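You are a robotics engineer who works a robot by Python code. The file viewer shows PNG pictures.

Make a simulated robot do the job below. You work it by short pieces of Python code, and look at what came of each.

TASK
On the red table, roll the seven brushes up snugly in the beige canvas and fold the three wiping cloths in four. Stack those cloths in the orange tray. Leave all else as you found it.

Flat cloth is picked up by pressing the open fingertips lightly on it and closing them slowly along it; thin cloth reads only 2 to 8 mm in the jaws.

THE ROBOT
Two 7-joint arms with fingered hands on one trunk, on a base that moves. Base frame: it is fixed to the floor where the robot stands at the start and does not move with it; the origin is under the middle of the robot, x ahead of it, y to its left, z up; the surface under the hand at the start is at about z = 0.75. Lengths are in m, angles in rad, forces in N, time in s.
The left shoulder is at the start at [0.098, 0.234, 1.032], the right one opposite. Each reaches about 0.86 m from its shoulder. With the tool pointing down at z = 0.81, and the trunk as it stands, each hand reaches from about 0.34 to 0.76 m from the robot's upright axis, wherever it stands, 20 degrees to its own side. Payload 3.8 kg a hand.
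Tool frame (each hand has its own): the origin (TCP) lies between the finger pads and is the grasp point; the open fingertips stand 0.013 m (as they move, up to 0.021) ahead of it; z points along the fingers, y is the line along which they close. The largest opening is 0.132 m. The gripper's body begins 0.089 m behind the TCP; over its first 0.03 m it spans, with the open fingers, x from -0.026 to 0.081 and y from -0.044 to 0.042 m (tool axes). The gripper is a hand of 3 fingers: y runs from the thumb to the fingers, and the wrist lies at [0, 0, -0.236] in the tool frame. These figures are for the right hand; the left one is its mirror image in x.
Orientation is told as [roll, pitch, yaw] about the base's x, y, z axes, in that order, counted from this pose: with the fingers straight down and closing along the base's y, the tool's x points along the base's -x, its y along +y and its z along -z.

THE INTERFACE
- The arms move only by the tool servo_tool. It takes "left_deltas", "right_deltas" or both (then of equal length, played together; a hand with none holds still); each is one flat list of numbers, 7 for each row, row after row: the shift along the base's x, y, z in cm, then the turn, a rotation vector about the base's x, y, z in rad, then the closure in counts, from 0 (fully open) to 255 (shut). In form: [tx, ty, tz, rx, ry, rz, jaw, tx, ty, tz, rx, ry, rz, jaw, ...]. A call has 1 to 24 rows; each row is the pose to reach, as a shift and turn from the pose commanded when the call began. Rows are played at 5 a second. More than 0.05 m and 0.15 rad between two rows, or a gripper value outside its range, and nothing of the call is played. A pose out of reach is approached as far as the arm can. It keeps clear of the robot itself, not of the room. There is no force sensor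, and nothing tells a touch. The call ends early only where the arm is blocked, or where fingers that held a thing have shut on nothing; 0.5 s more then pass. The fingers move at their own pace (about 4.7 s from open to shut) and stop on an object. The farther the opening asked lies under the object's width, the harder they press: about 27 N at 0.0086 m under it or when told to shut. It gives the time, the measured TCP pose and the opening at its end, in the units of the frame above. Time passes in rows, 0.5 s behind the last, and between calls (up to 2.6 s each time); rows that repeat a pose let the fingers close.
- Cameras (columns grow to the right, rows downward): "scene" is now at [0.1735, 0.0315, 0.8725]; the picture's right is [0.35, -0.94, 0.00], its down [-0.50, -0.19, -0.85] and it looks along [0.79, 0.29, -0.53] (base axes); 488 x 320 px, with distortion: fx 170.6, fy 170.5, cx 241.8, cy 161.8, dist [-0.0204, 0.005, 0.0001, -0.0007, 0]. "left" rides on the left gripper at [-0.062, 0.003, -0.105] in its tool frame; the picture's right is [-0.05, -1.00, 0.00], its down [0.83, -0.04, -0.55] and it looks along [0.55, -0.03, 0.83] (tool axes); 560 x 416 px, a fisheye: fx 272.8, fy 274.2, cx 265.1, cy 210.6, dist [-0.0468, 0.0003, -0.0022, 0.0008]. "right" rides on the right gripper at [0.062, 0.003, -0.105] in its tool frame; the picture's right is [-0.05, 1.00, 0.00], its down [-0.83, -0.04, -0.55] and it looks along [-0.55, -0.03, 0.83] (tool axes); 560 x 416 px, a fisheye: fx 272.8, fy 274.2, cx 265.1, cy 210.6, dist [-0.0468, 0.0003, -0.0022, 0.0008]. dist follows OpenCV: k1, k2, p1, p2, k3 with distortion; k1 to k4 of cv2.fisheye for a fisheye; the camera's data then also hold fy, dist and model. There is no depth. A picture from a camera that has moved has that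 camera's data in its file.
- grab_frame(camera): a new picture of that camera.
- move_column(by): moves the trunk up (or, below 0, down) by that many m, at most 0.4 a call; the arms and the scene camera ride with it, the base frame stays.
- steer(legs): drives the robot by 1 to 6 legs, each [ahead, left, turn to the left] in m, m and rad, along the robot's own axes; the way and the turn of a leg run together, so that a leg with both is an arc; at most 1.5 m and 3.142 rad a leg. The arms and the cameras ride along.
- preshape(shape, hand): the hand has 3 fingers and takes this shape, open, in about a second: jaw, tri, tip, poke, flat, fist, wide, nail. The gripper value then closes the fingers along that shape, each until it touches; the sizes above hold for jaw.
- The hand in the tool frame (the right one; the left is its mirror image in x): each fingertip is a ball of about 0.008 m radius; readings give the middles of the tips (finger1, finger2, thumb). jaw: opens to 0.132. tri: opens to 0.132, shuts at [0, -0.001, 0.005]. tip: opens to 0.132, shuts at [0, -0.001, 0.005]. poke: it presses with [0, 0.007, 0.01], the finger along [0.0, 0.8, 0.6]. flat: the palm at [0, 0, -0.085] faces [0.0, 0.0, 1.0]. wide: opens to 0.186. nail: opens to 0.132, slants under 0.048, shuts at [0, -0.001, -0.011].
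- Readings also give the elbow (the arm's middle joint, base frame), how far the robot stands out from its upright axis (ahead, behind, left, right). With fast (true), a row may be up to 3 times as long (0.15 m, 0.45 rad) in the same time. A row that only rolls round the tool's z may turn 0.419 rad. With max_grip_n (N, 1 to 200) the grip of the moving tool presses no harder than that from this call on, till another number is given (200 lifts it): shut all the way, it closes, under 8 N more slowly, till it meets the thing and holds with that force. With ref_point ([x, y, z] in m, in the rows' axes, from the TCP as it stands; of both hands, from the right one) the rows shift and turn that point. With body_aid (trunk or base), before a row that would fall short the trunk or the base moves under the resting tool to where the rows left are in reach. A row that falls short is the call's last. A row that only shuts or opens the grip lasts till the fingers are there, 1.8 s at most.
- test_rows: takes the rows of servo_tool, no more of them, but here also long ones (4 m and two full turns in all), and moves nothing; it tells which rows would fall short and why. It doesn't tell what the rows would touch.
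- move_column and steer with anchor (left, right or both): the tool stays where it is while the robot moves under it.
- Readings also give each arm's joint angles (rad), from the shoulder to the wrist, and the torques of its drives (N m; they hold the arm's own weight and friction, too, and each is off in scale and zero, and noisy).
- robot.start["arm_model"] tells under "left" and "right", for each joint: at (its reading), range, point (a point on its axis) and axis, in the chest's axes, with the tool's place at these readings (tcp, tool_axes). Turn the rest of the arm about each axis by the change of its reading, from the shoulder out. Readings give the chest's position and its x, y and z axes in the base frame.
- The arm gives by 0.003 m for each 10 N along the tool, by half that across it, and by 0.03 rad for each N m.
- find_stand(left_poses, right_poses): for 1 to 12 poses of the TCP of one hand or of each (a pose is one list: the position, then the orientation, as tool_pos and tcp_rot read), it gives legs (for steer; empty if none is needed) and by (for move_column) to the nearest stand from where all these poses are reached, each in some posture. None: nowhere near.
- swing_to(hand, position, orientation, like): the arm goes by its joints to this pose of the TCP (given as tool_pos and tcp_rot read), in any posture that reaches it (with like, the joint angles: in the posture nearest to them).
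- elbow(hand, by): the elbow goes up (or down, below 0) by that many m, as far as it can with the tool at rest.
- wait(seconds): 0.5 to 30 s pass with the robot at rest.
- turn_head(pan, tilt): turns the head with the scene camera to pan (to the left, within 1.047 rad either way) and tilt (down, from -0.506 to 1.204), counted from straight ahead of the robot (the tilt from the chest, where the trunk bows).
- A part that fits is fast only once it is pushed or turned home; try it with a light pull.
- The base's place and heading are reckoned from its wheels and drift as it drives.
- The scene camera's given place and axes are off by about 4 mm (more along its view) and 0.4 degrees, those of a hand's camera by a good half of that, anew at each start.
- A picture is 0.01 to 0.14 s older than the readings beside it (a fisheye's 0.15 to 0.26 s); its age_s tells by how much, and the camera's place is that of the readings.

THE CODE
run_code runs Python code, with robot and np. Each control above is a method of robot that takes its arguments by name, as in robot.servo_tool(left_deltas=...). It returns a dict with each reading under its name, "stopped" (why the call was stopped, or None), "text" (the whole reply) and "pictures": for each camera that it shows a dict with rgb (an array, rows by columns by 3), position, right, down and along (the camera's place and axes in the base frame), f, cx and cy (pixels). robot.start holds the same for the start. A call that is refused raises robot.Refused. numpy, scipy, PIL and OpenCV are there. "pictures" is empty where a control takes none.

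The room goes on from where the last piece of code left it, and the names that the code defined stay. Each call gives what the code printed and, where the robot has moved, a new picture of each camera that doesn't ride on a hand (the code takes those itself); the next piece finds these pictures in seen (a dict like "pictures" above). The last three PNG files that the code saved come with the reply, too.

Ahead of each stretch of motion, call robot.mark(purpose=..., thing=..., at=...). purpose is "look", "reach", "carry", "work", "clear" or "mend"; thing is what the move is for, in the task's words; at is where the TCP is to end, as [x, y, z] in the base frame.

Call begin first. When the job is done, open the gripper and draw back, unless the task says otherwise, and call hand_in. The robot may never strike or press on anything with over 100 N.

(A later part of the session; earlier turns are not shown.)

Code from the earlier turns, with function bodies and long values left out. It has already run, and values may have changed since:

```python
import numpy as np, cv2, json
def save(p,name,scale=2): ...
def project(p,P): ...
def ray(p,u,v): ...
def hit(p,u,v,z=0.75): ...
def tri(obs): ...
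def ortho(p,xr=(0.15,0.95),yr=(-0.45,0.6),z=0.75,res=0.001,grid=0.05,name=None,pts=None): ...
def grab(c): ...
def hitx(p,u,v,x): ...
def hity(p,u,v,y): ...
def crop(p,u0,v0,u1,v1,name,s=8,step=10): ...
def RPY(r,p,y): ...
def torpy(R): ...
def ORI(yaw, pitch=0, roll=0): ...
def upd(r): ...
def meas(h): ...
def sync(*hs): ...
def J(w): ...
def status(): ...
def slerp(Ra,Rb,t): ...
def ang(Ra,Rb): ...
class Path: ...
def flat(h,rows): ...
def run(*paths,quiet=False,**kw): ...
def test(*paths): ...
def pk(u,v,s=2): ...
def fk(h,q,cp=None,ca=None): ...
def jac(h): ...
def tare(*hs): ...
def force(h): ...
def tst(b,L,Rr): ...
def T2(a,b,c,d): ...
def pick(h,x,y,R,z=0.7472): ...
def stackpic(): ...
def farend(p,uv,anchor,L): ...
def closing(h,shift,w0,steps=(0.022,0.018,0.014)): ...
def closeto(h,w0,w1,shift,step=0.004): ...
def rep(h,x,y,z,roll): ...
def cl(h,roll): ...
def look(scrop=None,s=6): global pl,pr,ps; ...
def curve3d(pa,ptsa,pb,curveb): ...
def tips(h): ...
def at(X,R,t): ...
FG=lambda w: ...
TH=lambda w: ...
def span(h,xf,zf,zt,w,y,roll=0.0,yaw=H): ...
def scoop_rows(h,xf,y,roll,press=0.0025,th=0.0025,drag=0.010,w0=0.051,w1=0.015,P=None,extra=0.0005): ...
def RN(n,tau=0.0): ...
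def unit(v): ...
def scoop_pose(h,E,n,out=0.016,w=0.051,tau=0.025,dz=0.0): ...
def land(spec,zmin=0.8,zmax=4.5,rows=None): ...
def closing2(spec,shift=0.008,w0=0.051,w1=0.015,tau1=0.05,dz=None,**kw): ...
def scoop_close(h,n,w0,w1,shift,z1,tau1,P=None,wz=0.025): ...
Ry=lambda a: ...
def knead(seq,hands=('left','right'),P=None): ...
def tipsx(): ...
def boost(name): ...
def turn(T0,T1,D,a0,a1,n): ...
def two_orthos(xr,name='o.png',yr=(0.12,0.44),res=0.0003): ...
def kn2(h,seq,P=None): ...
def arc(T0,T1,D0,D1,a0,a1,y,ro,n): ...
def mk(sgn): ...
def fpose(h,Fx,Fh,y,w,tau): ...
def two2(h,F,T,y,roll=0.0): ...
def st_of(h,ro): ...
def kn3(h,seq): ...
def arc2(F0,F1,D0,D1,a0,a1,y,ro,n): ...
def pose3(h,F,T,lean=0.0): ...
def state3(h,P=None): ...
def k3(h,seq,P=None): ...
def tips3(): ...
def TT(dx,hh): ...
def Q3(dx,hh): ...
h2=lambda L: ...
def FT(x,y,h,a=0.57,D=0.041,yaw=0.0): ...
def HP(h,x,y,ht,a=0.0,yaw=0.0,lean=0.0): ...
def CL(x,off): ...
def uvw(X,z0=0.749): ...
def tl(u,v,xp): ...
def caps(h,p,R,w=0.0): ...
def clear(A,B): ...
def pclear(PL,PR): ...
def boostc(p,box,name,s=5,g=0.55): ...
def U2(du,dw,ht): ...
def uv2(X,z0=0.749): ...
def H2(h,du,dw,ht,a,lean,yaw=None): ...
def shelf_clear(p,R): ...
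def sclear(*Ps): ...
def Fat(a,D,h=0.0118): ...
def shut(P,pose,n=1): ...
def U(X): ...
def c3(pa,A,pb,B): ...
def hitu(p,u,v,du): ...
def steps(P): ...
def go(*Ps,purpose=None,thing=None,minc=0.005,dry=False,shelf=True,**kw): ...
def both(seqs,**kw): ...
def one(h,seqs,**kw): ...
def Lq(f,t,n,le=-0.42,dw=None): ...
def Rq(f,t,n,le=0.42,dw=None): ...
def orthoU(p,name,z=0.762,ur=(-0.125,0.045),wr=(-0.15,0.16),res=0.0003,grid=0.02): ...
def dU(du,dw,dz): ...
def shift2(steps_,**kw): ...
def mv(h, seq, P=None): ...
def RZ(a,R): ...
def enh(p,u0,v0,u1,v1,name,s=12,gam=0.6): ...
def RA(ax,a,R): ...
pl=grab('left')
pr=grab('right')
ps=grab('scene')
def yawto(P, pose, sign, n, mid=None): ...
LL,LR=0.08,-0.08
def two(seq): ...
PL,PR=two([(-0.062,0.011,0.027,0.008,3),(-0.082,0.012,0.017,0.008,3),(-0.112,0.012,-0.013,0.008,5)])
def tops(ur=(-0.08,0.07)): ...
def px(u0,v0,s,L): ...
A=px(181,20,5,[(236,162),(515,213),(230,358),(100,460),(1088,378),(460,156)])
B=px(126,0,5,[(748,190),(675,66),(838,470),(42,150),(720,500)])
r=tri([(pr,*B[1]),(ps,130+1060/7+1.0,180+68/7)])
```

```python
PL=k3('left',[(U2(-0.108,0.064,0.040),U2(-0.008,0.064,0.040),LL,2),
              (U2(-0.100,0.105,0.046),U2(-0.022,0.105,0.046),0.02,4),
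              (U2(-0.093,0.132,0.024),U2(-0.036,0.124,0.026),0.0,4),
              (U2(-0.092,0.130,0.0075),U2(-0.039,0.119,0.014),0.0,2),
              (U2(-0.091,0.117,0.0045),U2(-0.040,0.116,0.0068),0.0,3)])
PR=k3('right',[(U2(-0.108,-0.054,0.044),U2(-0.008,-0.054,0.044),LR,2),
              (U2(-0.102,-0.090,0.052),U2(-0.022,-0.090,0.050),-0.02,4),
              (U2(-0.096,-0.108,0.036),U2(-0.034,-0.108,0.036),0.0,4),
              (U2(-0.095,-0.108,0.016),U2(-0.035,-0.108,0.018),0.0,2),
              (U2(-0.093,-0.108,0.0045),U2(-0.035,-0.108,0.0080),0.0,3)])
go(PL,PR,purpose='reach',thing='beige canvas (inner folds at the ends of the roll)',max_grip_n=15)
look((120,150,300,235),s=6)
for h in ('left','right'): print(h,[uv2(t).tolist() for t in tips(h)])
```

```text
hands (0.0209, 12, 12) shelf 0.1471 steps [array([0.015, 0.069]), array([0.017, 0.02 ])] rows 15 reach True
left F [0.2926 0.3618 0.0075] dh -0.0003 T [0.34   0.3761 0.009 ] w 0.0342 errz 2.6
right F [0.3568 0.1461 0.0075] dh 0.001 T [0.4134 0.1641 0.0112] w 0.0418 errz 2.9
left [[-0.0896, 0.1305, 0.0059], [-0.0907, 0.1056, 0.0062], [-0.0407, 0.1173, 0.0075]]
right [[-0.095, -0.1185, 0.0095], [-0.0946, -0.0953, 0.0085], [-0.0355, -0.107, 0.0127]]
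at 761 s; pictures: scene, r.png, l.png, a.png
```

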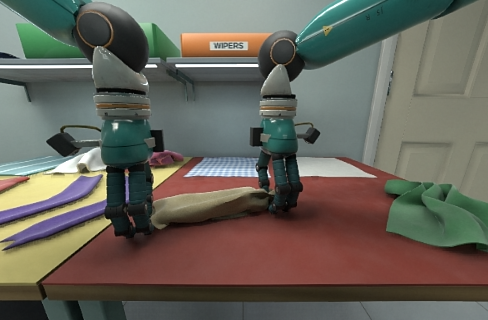

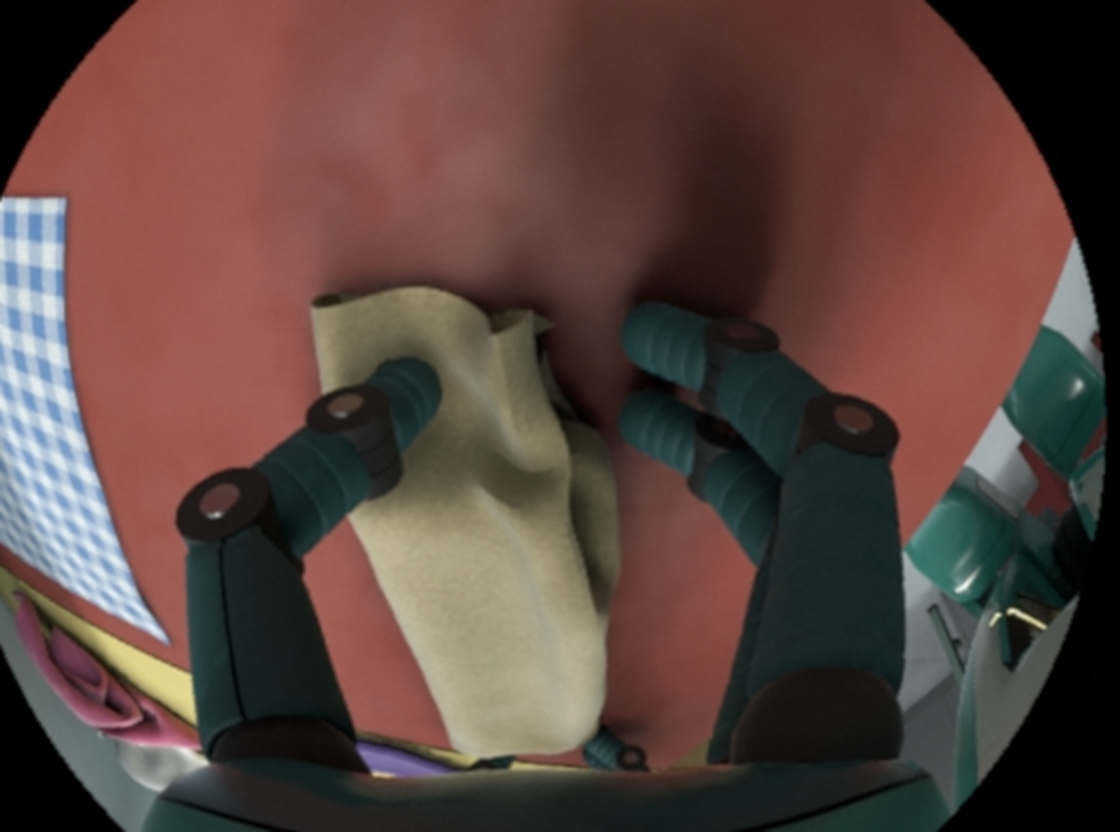

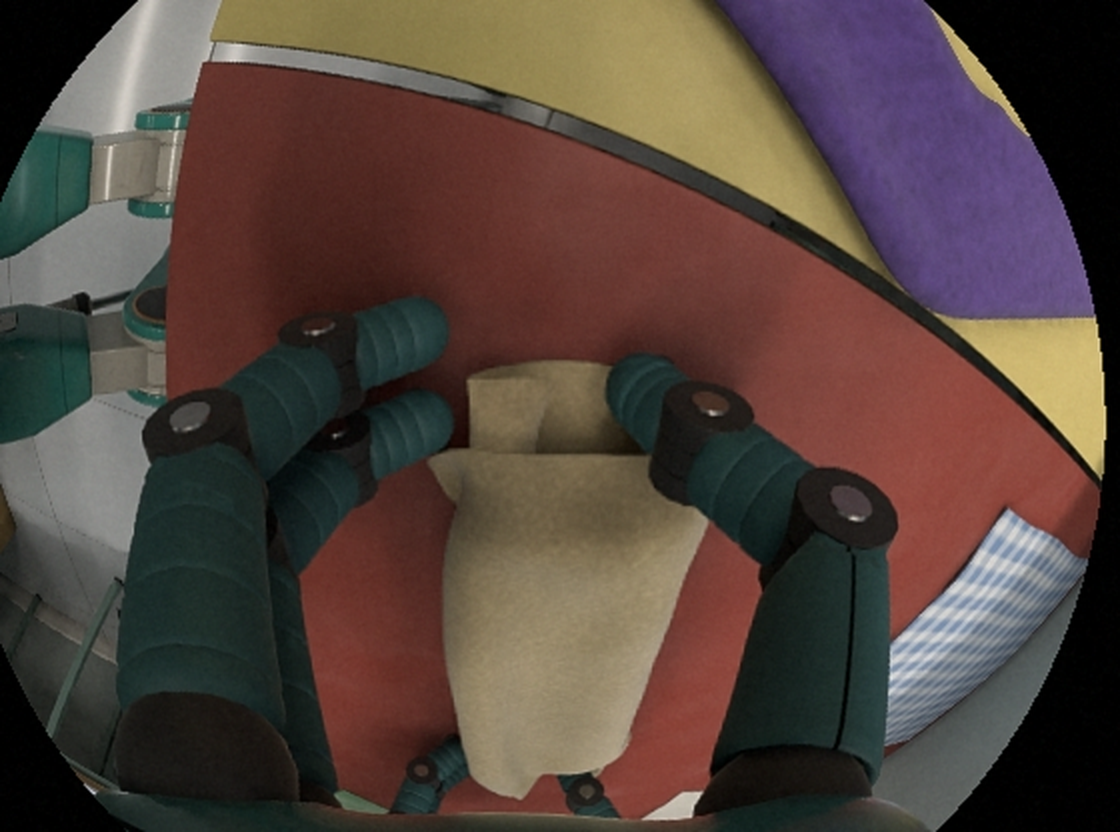

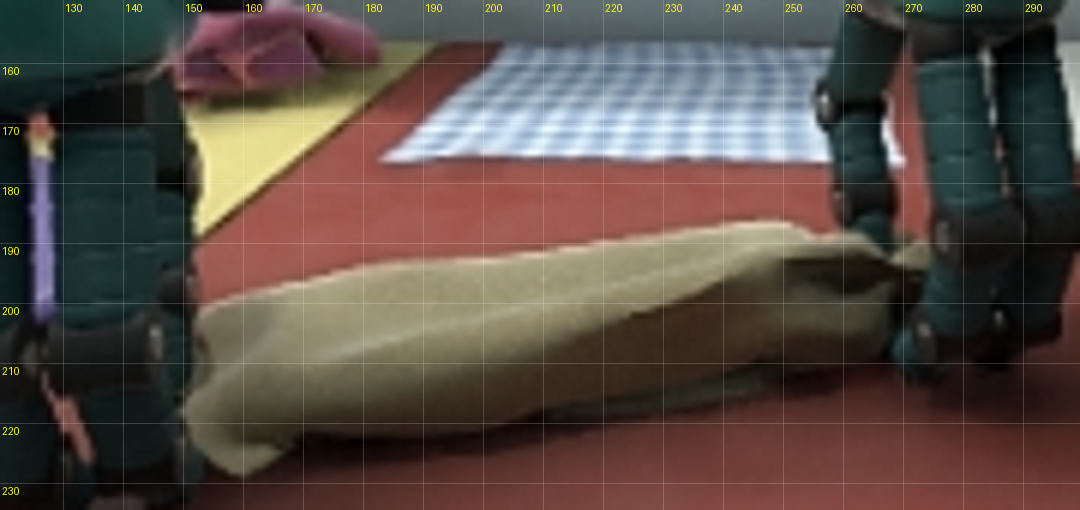

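```python
PL=k3('left',[(U2(-0.072,0.115,0.0048),U2(-0.040,0.115,0.0070),0.0,5)])
PR=k3('right',[(U2(-0.067,-0.108,0.0048),U2(-0.035,-0.108,0.0082),0.0,5)])
for P in (PL,PR):
    p=P.p.copy()
    P.to(p+dU(0.004,0,-0.0005),j=J(0.006),n=2); P.to(p+dU(0.004,0,-0.0005),j=255,n=1); P.hold(2)
go(PL,PR,purpose='reach',thing='beige canvas (inner folds at the ends of the roll)',max_grip_n=15)
look((120,150,300,235),s=6)
for h in ('left','right'): print(h,[uv2(t).tolist() for t in tips(h)])
```

```text
hands (0.111, 12, 12) shelf 0.1587 steps [array([0.002, 0.006]), array([0.003, 0.008])] rows 10 reach True
left F [0.3244 0.3695 0.0082] dh 0.0005 T [0.3325 0.3713 0.0116] w 0.004 errz 0.6
right F [0.3934 0.1579 0.0079] dh -0.0004 T [0.4063 0.1626 0.0111] w 0.0079 errz 0.8
left [[-0.0562, 0.1277, 0.007], [-0.0588, 0.1038, 0.0065], [-0.0493, 0.115, 0.0101]]
right [[-0.0561, -0.119, 0.0092], [-0.0566, -0.0947, 0.0096], [-0.0427, -0.1063, 0.0126]]
at 764 s; pictures: scene, r.png, l.png, a.png
```

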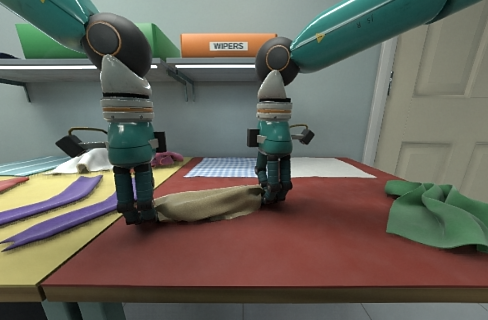

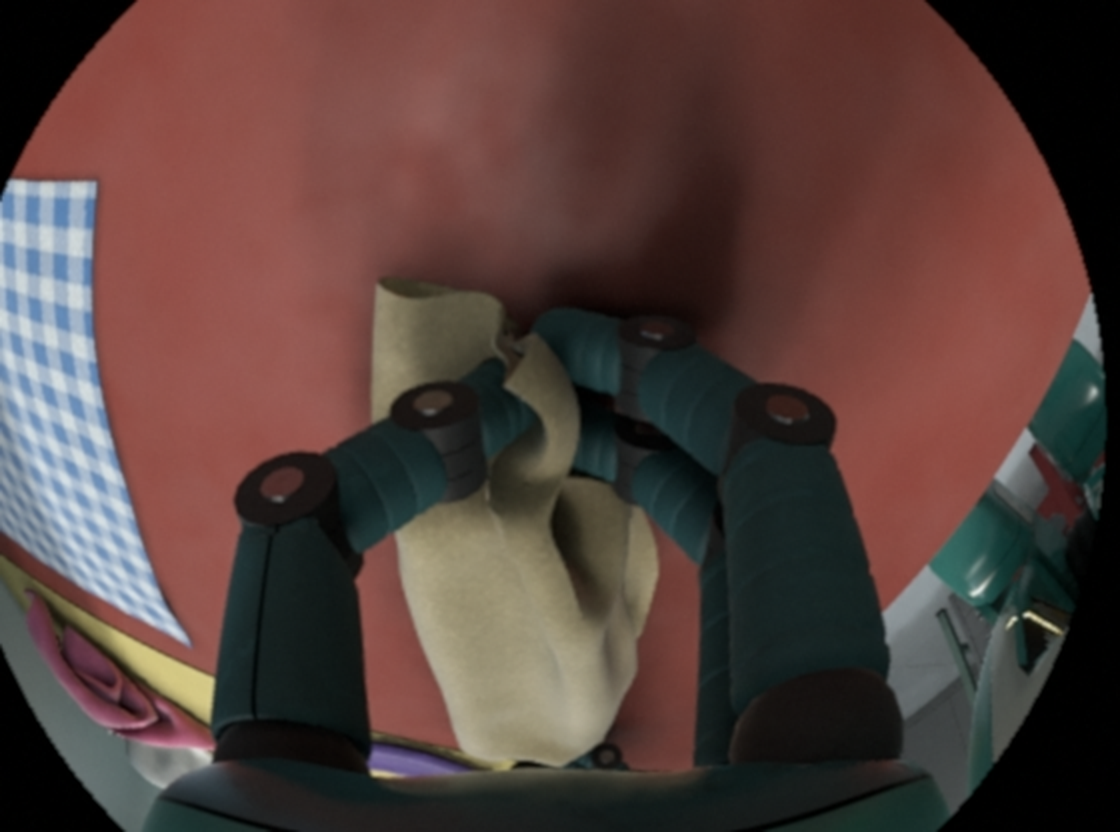

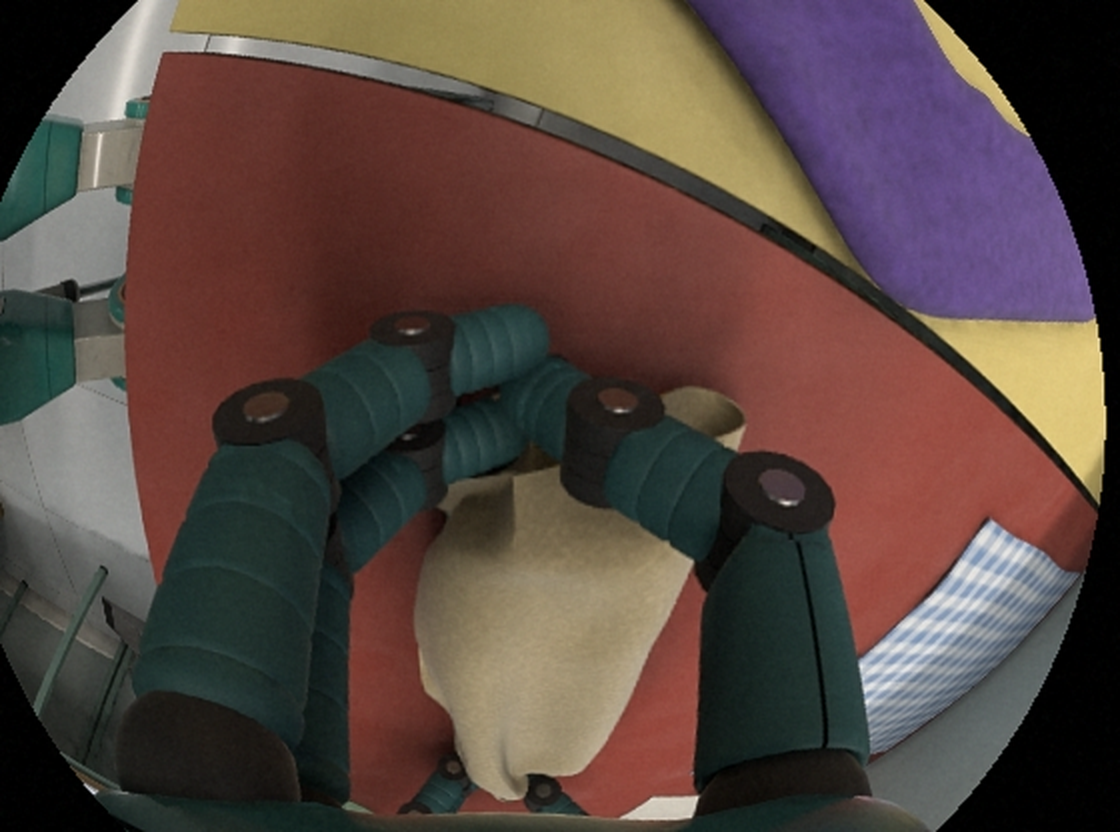

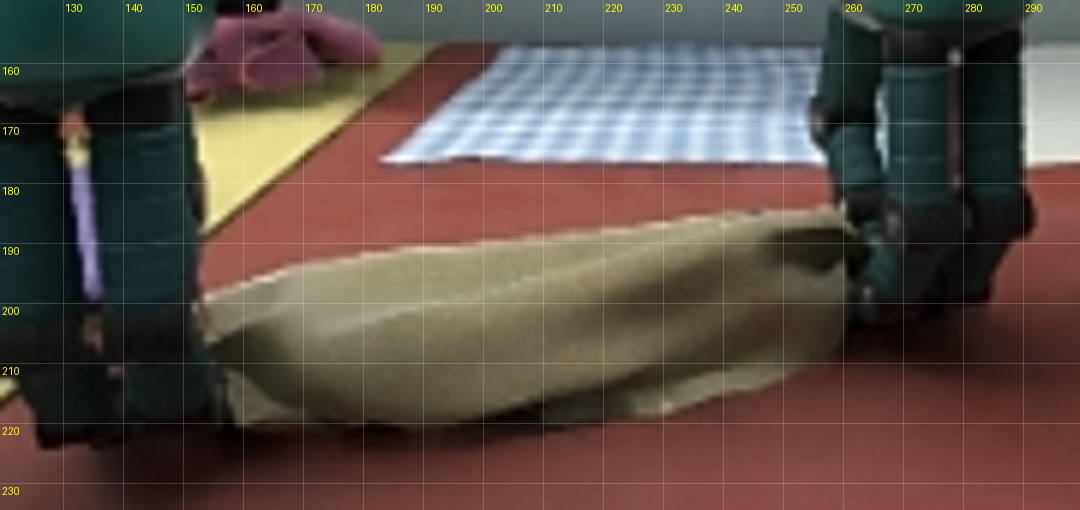

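```python
PL=mv('left',[(0.001,0.0,0.010,2),(0.003,0.0,0.022,2)])
PR=mv('right',[(0.001,-0.002,0.010,2),(0.003,-0.004,0.022,2)])
go(PL,PR,purpose='work',thing='beige canvas (roll the bundle forward)')
look((120,150,300,235),s=6)
```

```text
hands (0.112, 12, 12) shelf 0.1503 steps [array([0.006, 0.   ]), array([0.006, 0.   ])] rows 4 reach True
left F [0.328  0.3703 0.0293] dh 0.0005 T [0.3361 0.3721 0.0327] w 0.0038 errz -0.3
right F [0.3984 0.1547 0.0287] dh 0.0004 T [0.4111 0.1596 0.0329] w 0.0059 errz 0.6
at 765 s; pictures: scene, r.png, l.png, a.png
```

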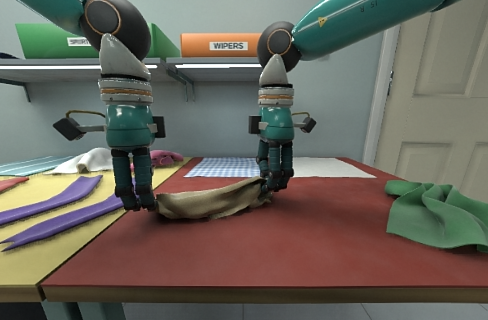

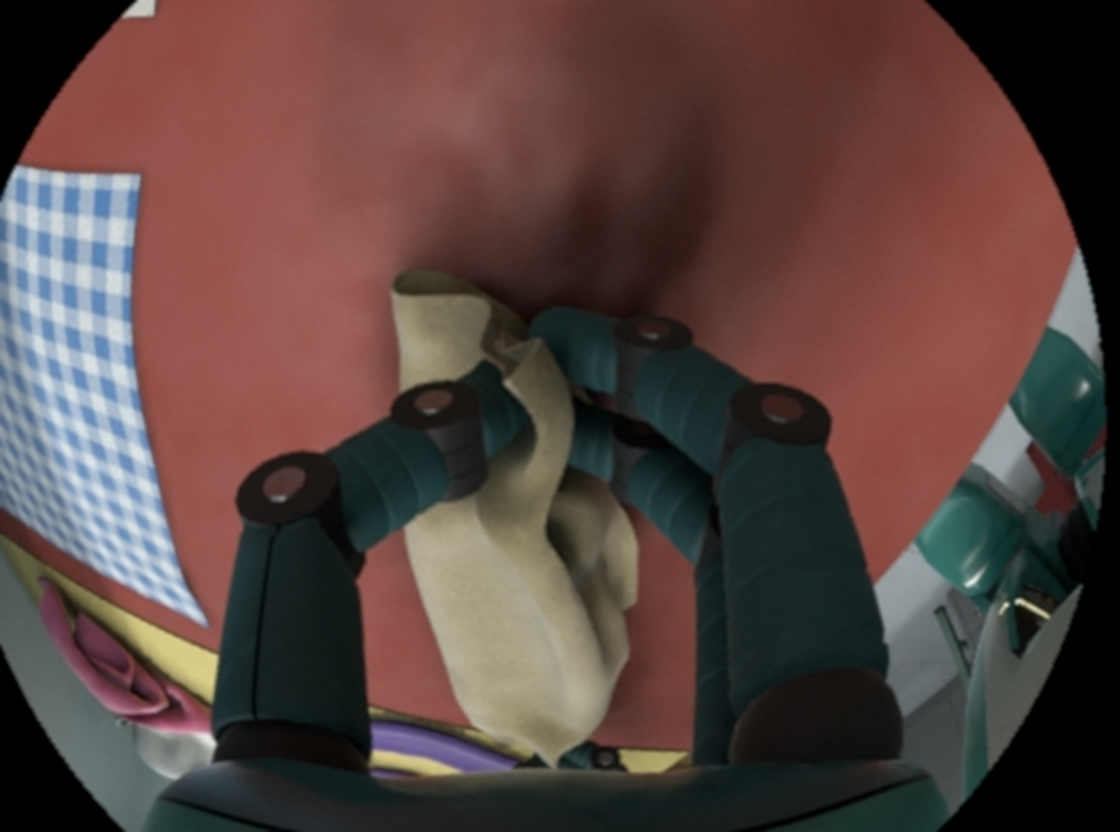

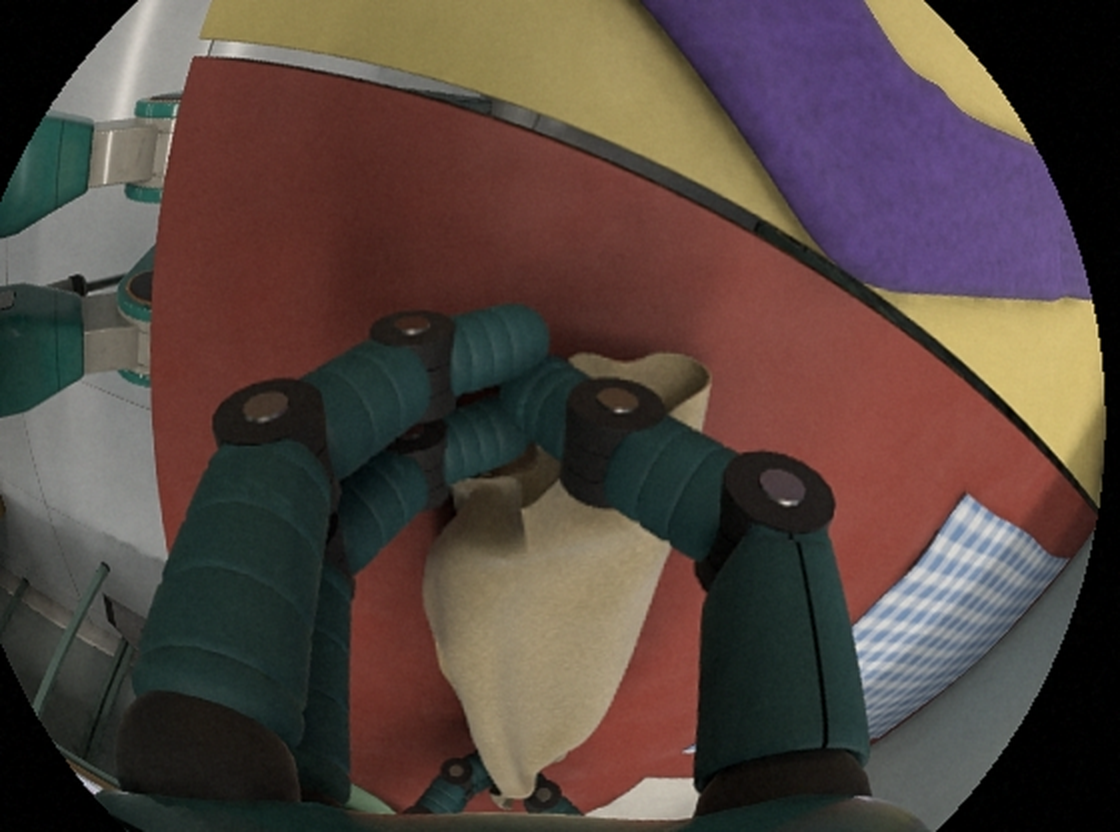

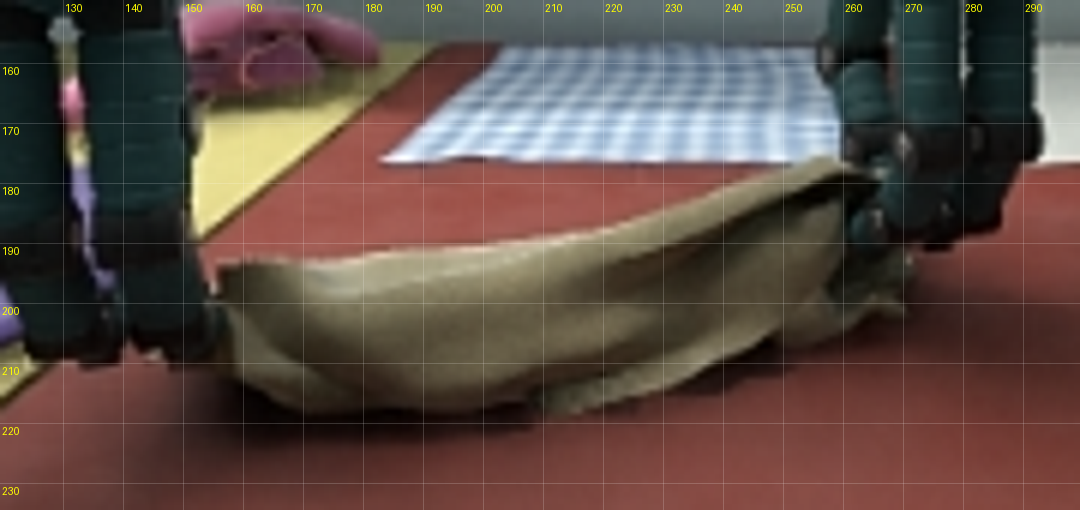

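```python
enh(ps,230,170,300,220,'a.png',s=15)
enh(pr,170,110,350,290,'r.png',s=6,gam=0.7)
enh(pl,190,140,380,300,'l.png',s=6,gam=0.7)
```

```text
at 765 s; pictures: a.png, r.png, l.png
```

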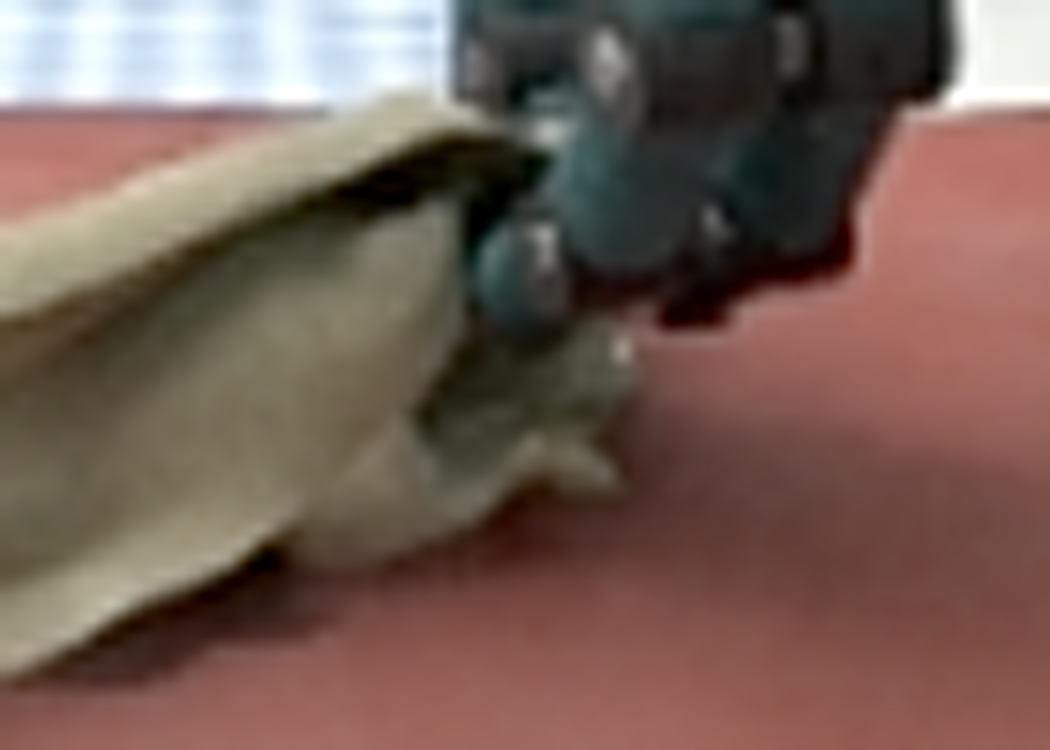

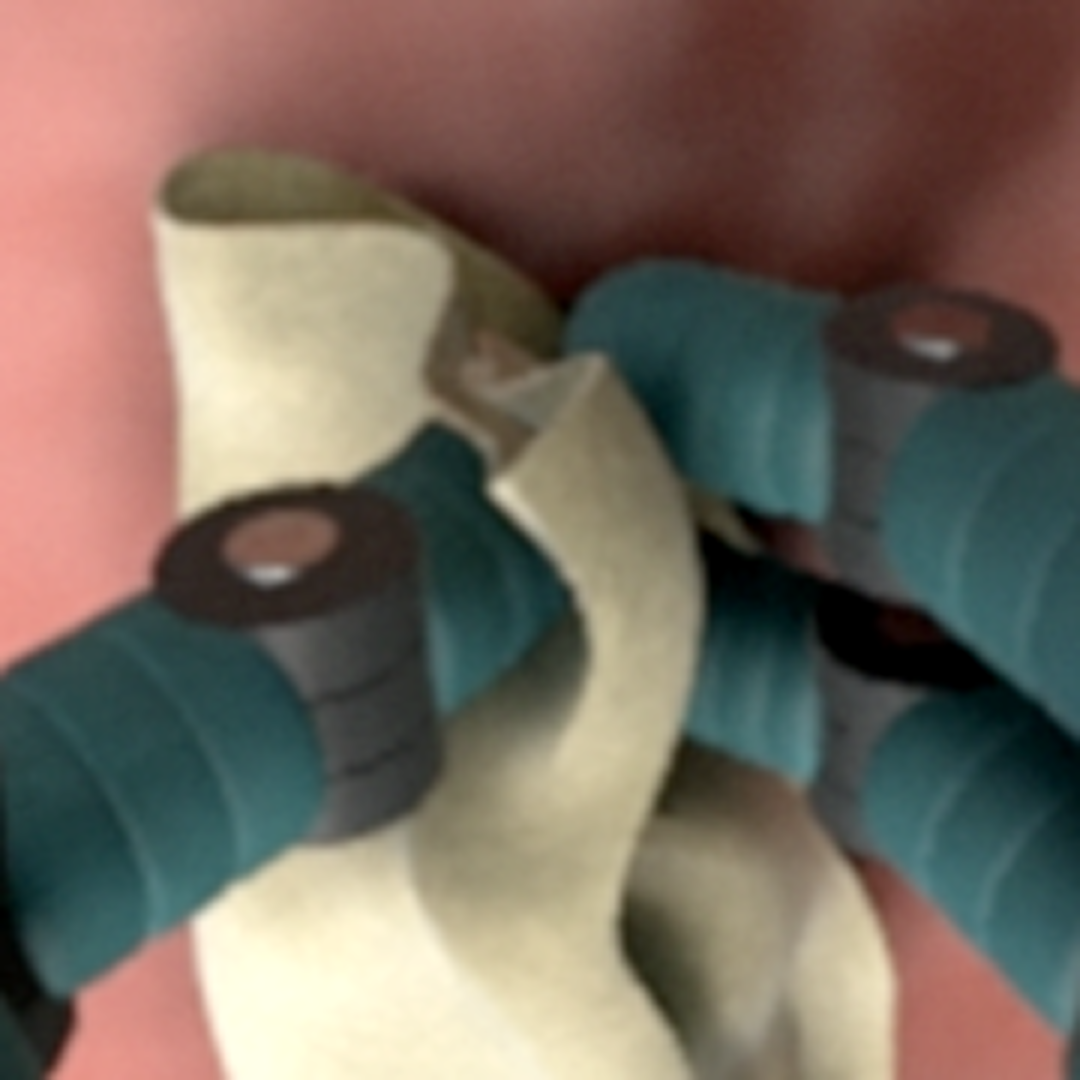

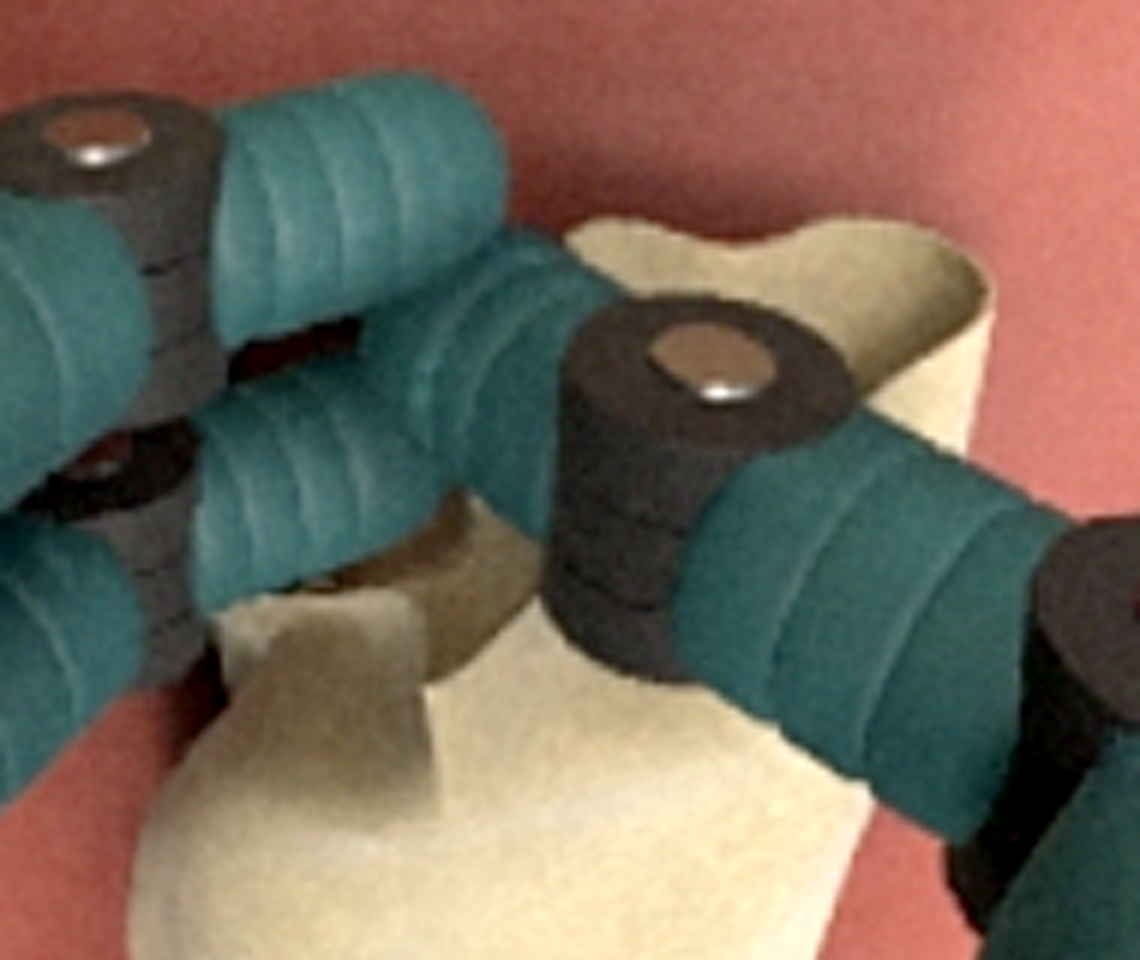

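```python
def mvt(h,seq,P=None):
    # (ddu,ddw,dz,tilt,rows) from the present pose; tilt>0 wrist ahead
    P=P or Path(h); p0=P.p.copy(); Ra=P.R.copy()
    for a,b,c,t,n in seq: P.to(p0+dU(a,b,c),RA(unit(dU(0,1,0)),t,Ra),n=n)
    return P
PL=mvt('left',[(0.012,-0.004,0.018,0.15,3),(0.034,-0.006,0.024,0.35,3)])
PR=mvt('right',[(0.008,0.0,0.008,0.05,3),(0.020,0.0,0.010,0.1,3)])
go(PL,PR,purpose='work',thing='beige canvas (roll the bundle forward)')
look((120,150,300,235),s=6)
```

```text
hands (0.1118, 12, 12) shelf 0.1035 steps [array([0.008, 0.067]), array([0.004, 0.017])] rows 6 reach True
left F [0.3617 0.3742 0.0538] dh 0.0004 T [0.3689 0.3766 0.0539] w 0.0 errz -0.4
right F [0.4168 0.161  0.039 ] dh 0.0003 T [0.4299 0.166  0.0419] w 0.0059 errz 0.1
at 766 s; pictures: scene, r.png, l.png, a.png
```

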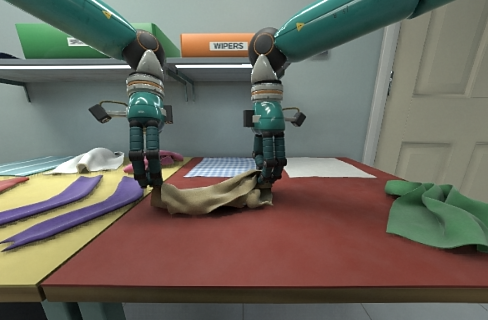

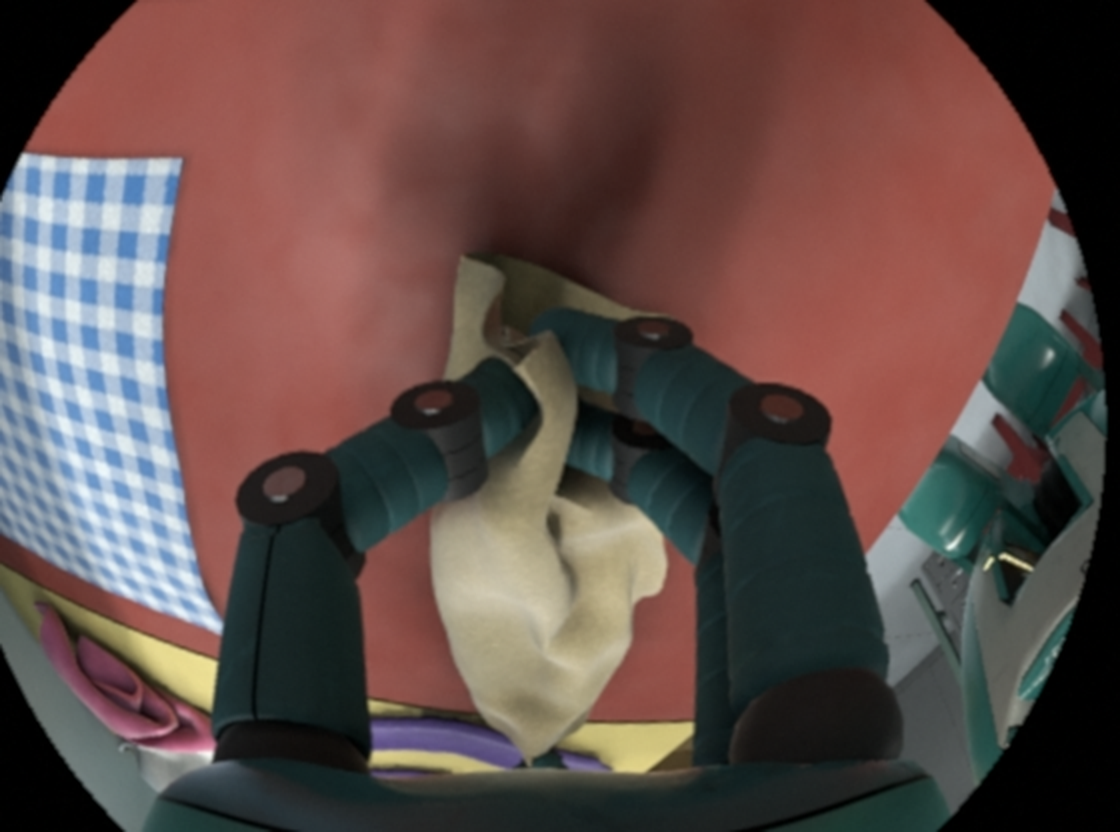

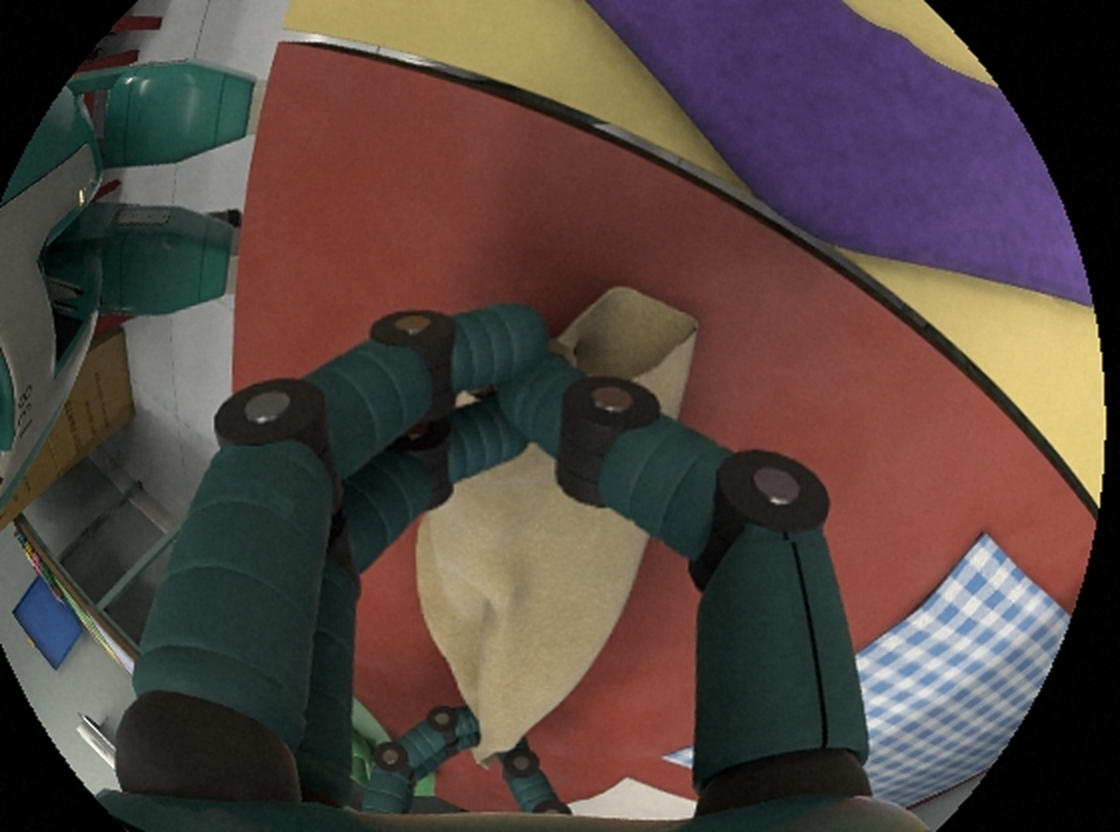

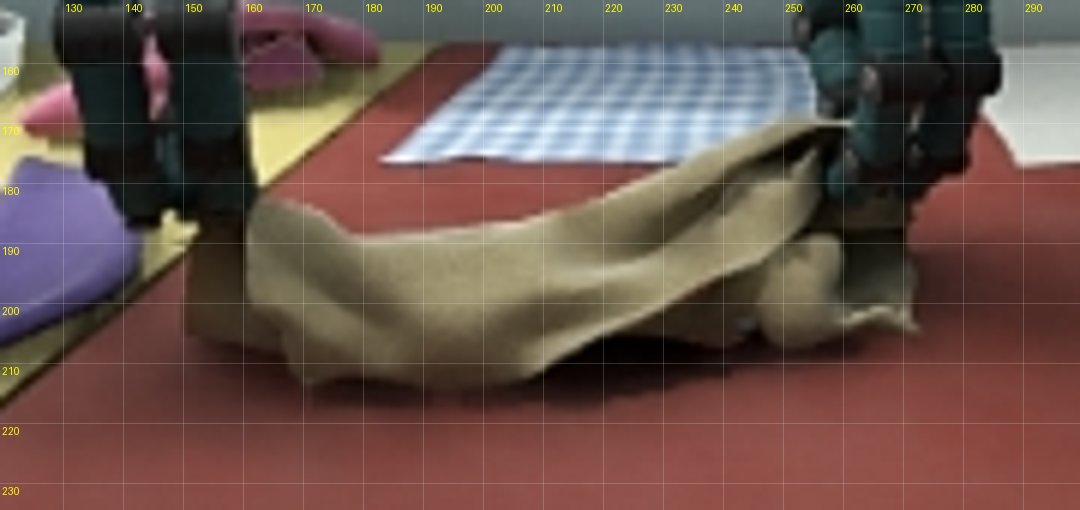

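```python
orthoU(pl,'l.png',z=0.765,ur=(-0.11,0.04),wr=(-0.04,0.16),res=0.00022)
orthoU(pr,'r.png',z=0.765,ur=(-0.11,0.04),wr=(-0.16,0.04),res=0.00022)
enh(ps,140,165,280,222,'a.png',s=8)
for h in ('left','right'): print(h,[uv2(t).tolist() for t in tips(h)])
for nm,u,v in [('left inner bottom corner',150.5,205),('inner foot',230,206),('shadow',225,212),('right bulge foot',252,207),('fold tip',272,204),('tail',195,214)]:
    print(nm,[uv2(hit(ps,u+1.0,v,z)).tolist() for z in (0.751,0.760)])
```

```text
left [[-0.0196, 0.1212, 0.0525], [-0.0217, 0.0965, 0.0521], [-0.013, 0.1089, 0.0524]]
right [[-0.033, -0.1235, 0.0406], [-0.0333, -0.0986, 0.0403], [-0.0192, -0.1102, 0.0434]]
left inner bottom corner [[-0.0001, 0.1156, 0.002], [-0.0188, 0.1114, 0.011]]
inner foot [[-0.0492, -0.0277, 0.002], [-0.0651, -0.0238, 0.011]]
shadow [[-0.0672, -0.0141, 0.002], [-0.082, -0.011, 0.011]]
right bulge foot [[-0.0653, -0.0657, 0.002], [-0.0803, -0.0596, 0.011]]
fold tip [[-0.0665, -0.1064, 0.002], [-0.0814, -0.0981, 0.011]]
tail [[-0.0579, 0.0365, 0.002], [-0.0733, 0.0368, 0.011]]
at 766 s; pictures: l.png, r.png, a.png
```

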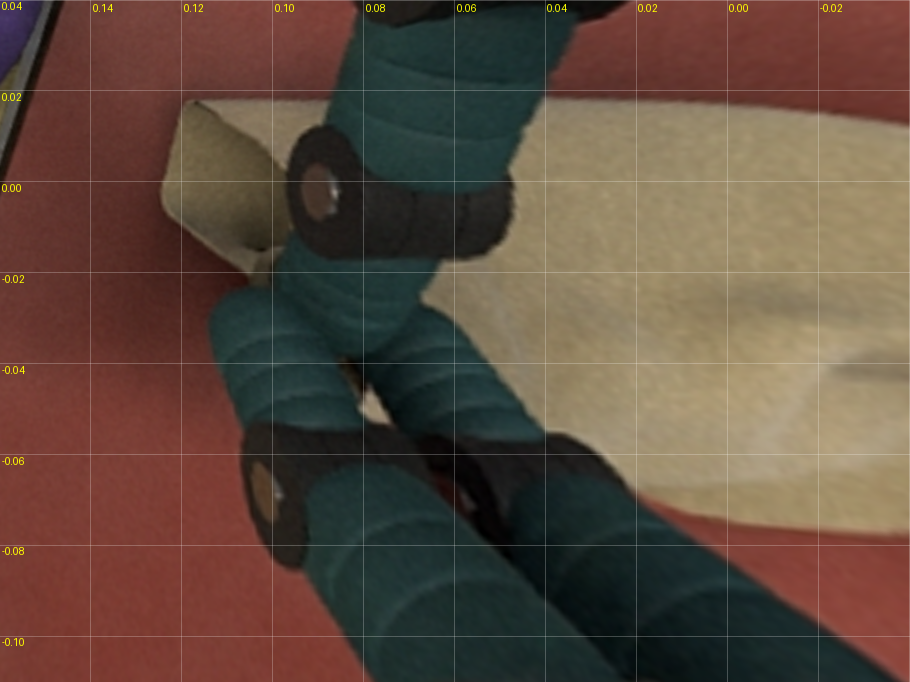

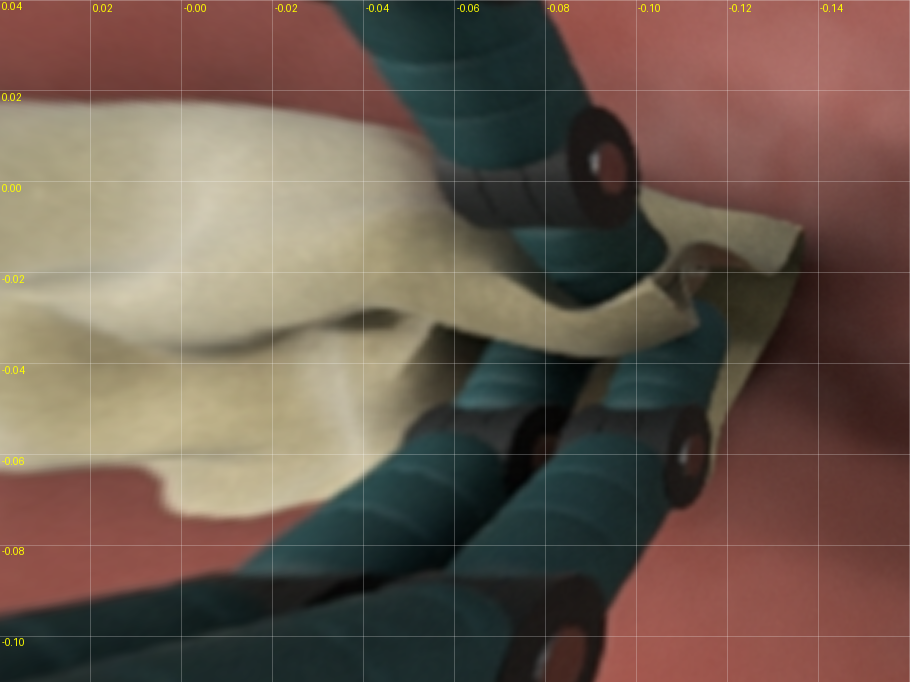

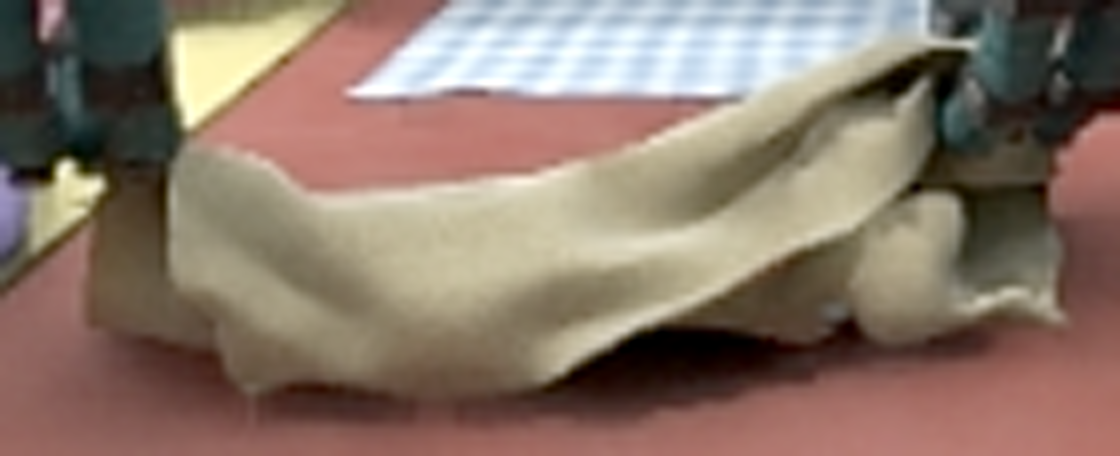

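```python
PL=mvt('left',[(0.018,-0.002,0.0,0.10,2),(0.034,-0.002,-0.010,0.20,2),(0.042,0.0,-0.026,0.25,2)])
go(PL,purpose='work',thing='beige canvas (roll the bundle forward)')
look((120,150,300,235),s=6)
for h in ('left','right'): print(h,[uv2(t).tolist() for t in tips(h)])
```

```text
hands (0.1182, 12, 12) shelf 0.044 steps [array([0.009, 0.05 ])] rows 6 reach True
left F [0.4006 0.3863 0.0292] dh -0.0002 T [0.4076 0.3888 0.0274] w 0.0 errz -0.4
right F [0.417 0.161 0.039] dh 0.0003 T [0.4301 0.166  0.0419] w 0.0059 errz 0.1
left [[0.0214, 0.1207, 0.0276], [0.019, 0.0964, 0.0278], [0.0276, 0.1088, 0.0259]]
right [[-0.0328, -0.1236, 0.0406], [-0.0331, -0.0986, 0.0403], [-0.019, -0.1103, 0.0434]]
at 768 s; pictures: scene, r.png, l.png, a.png
```

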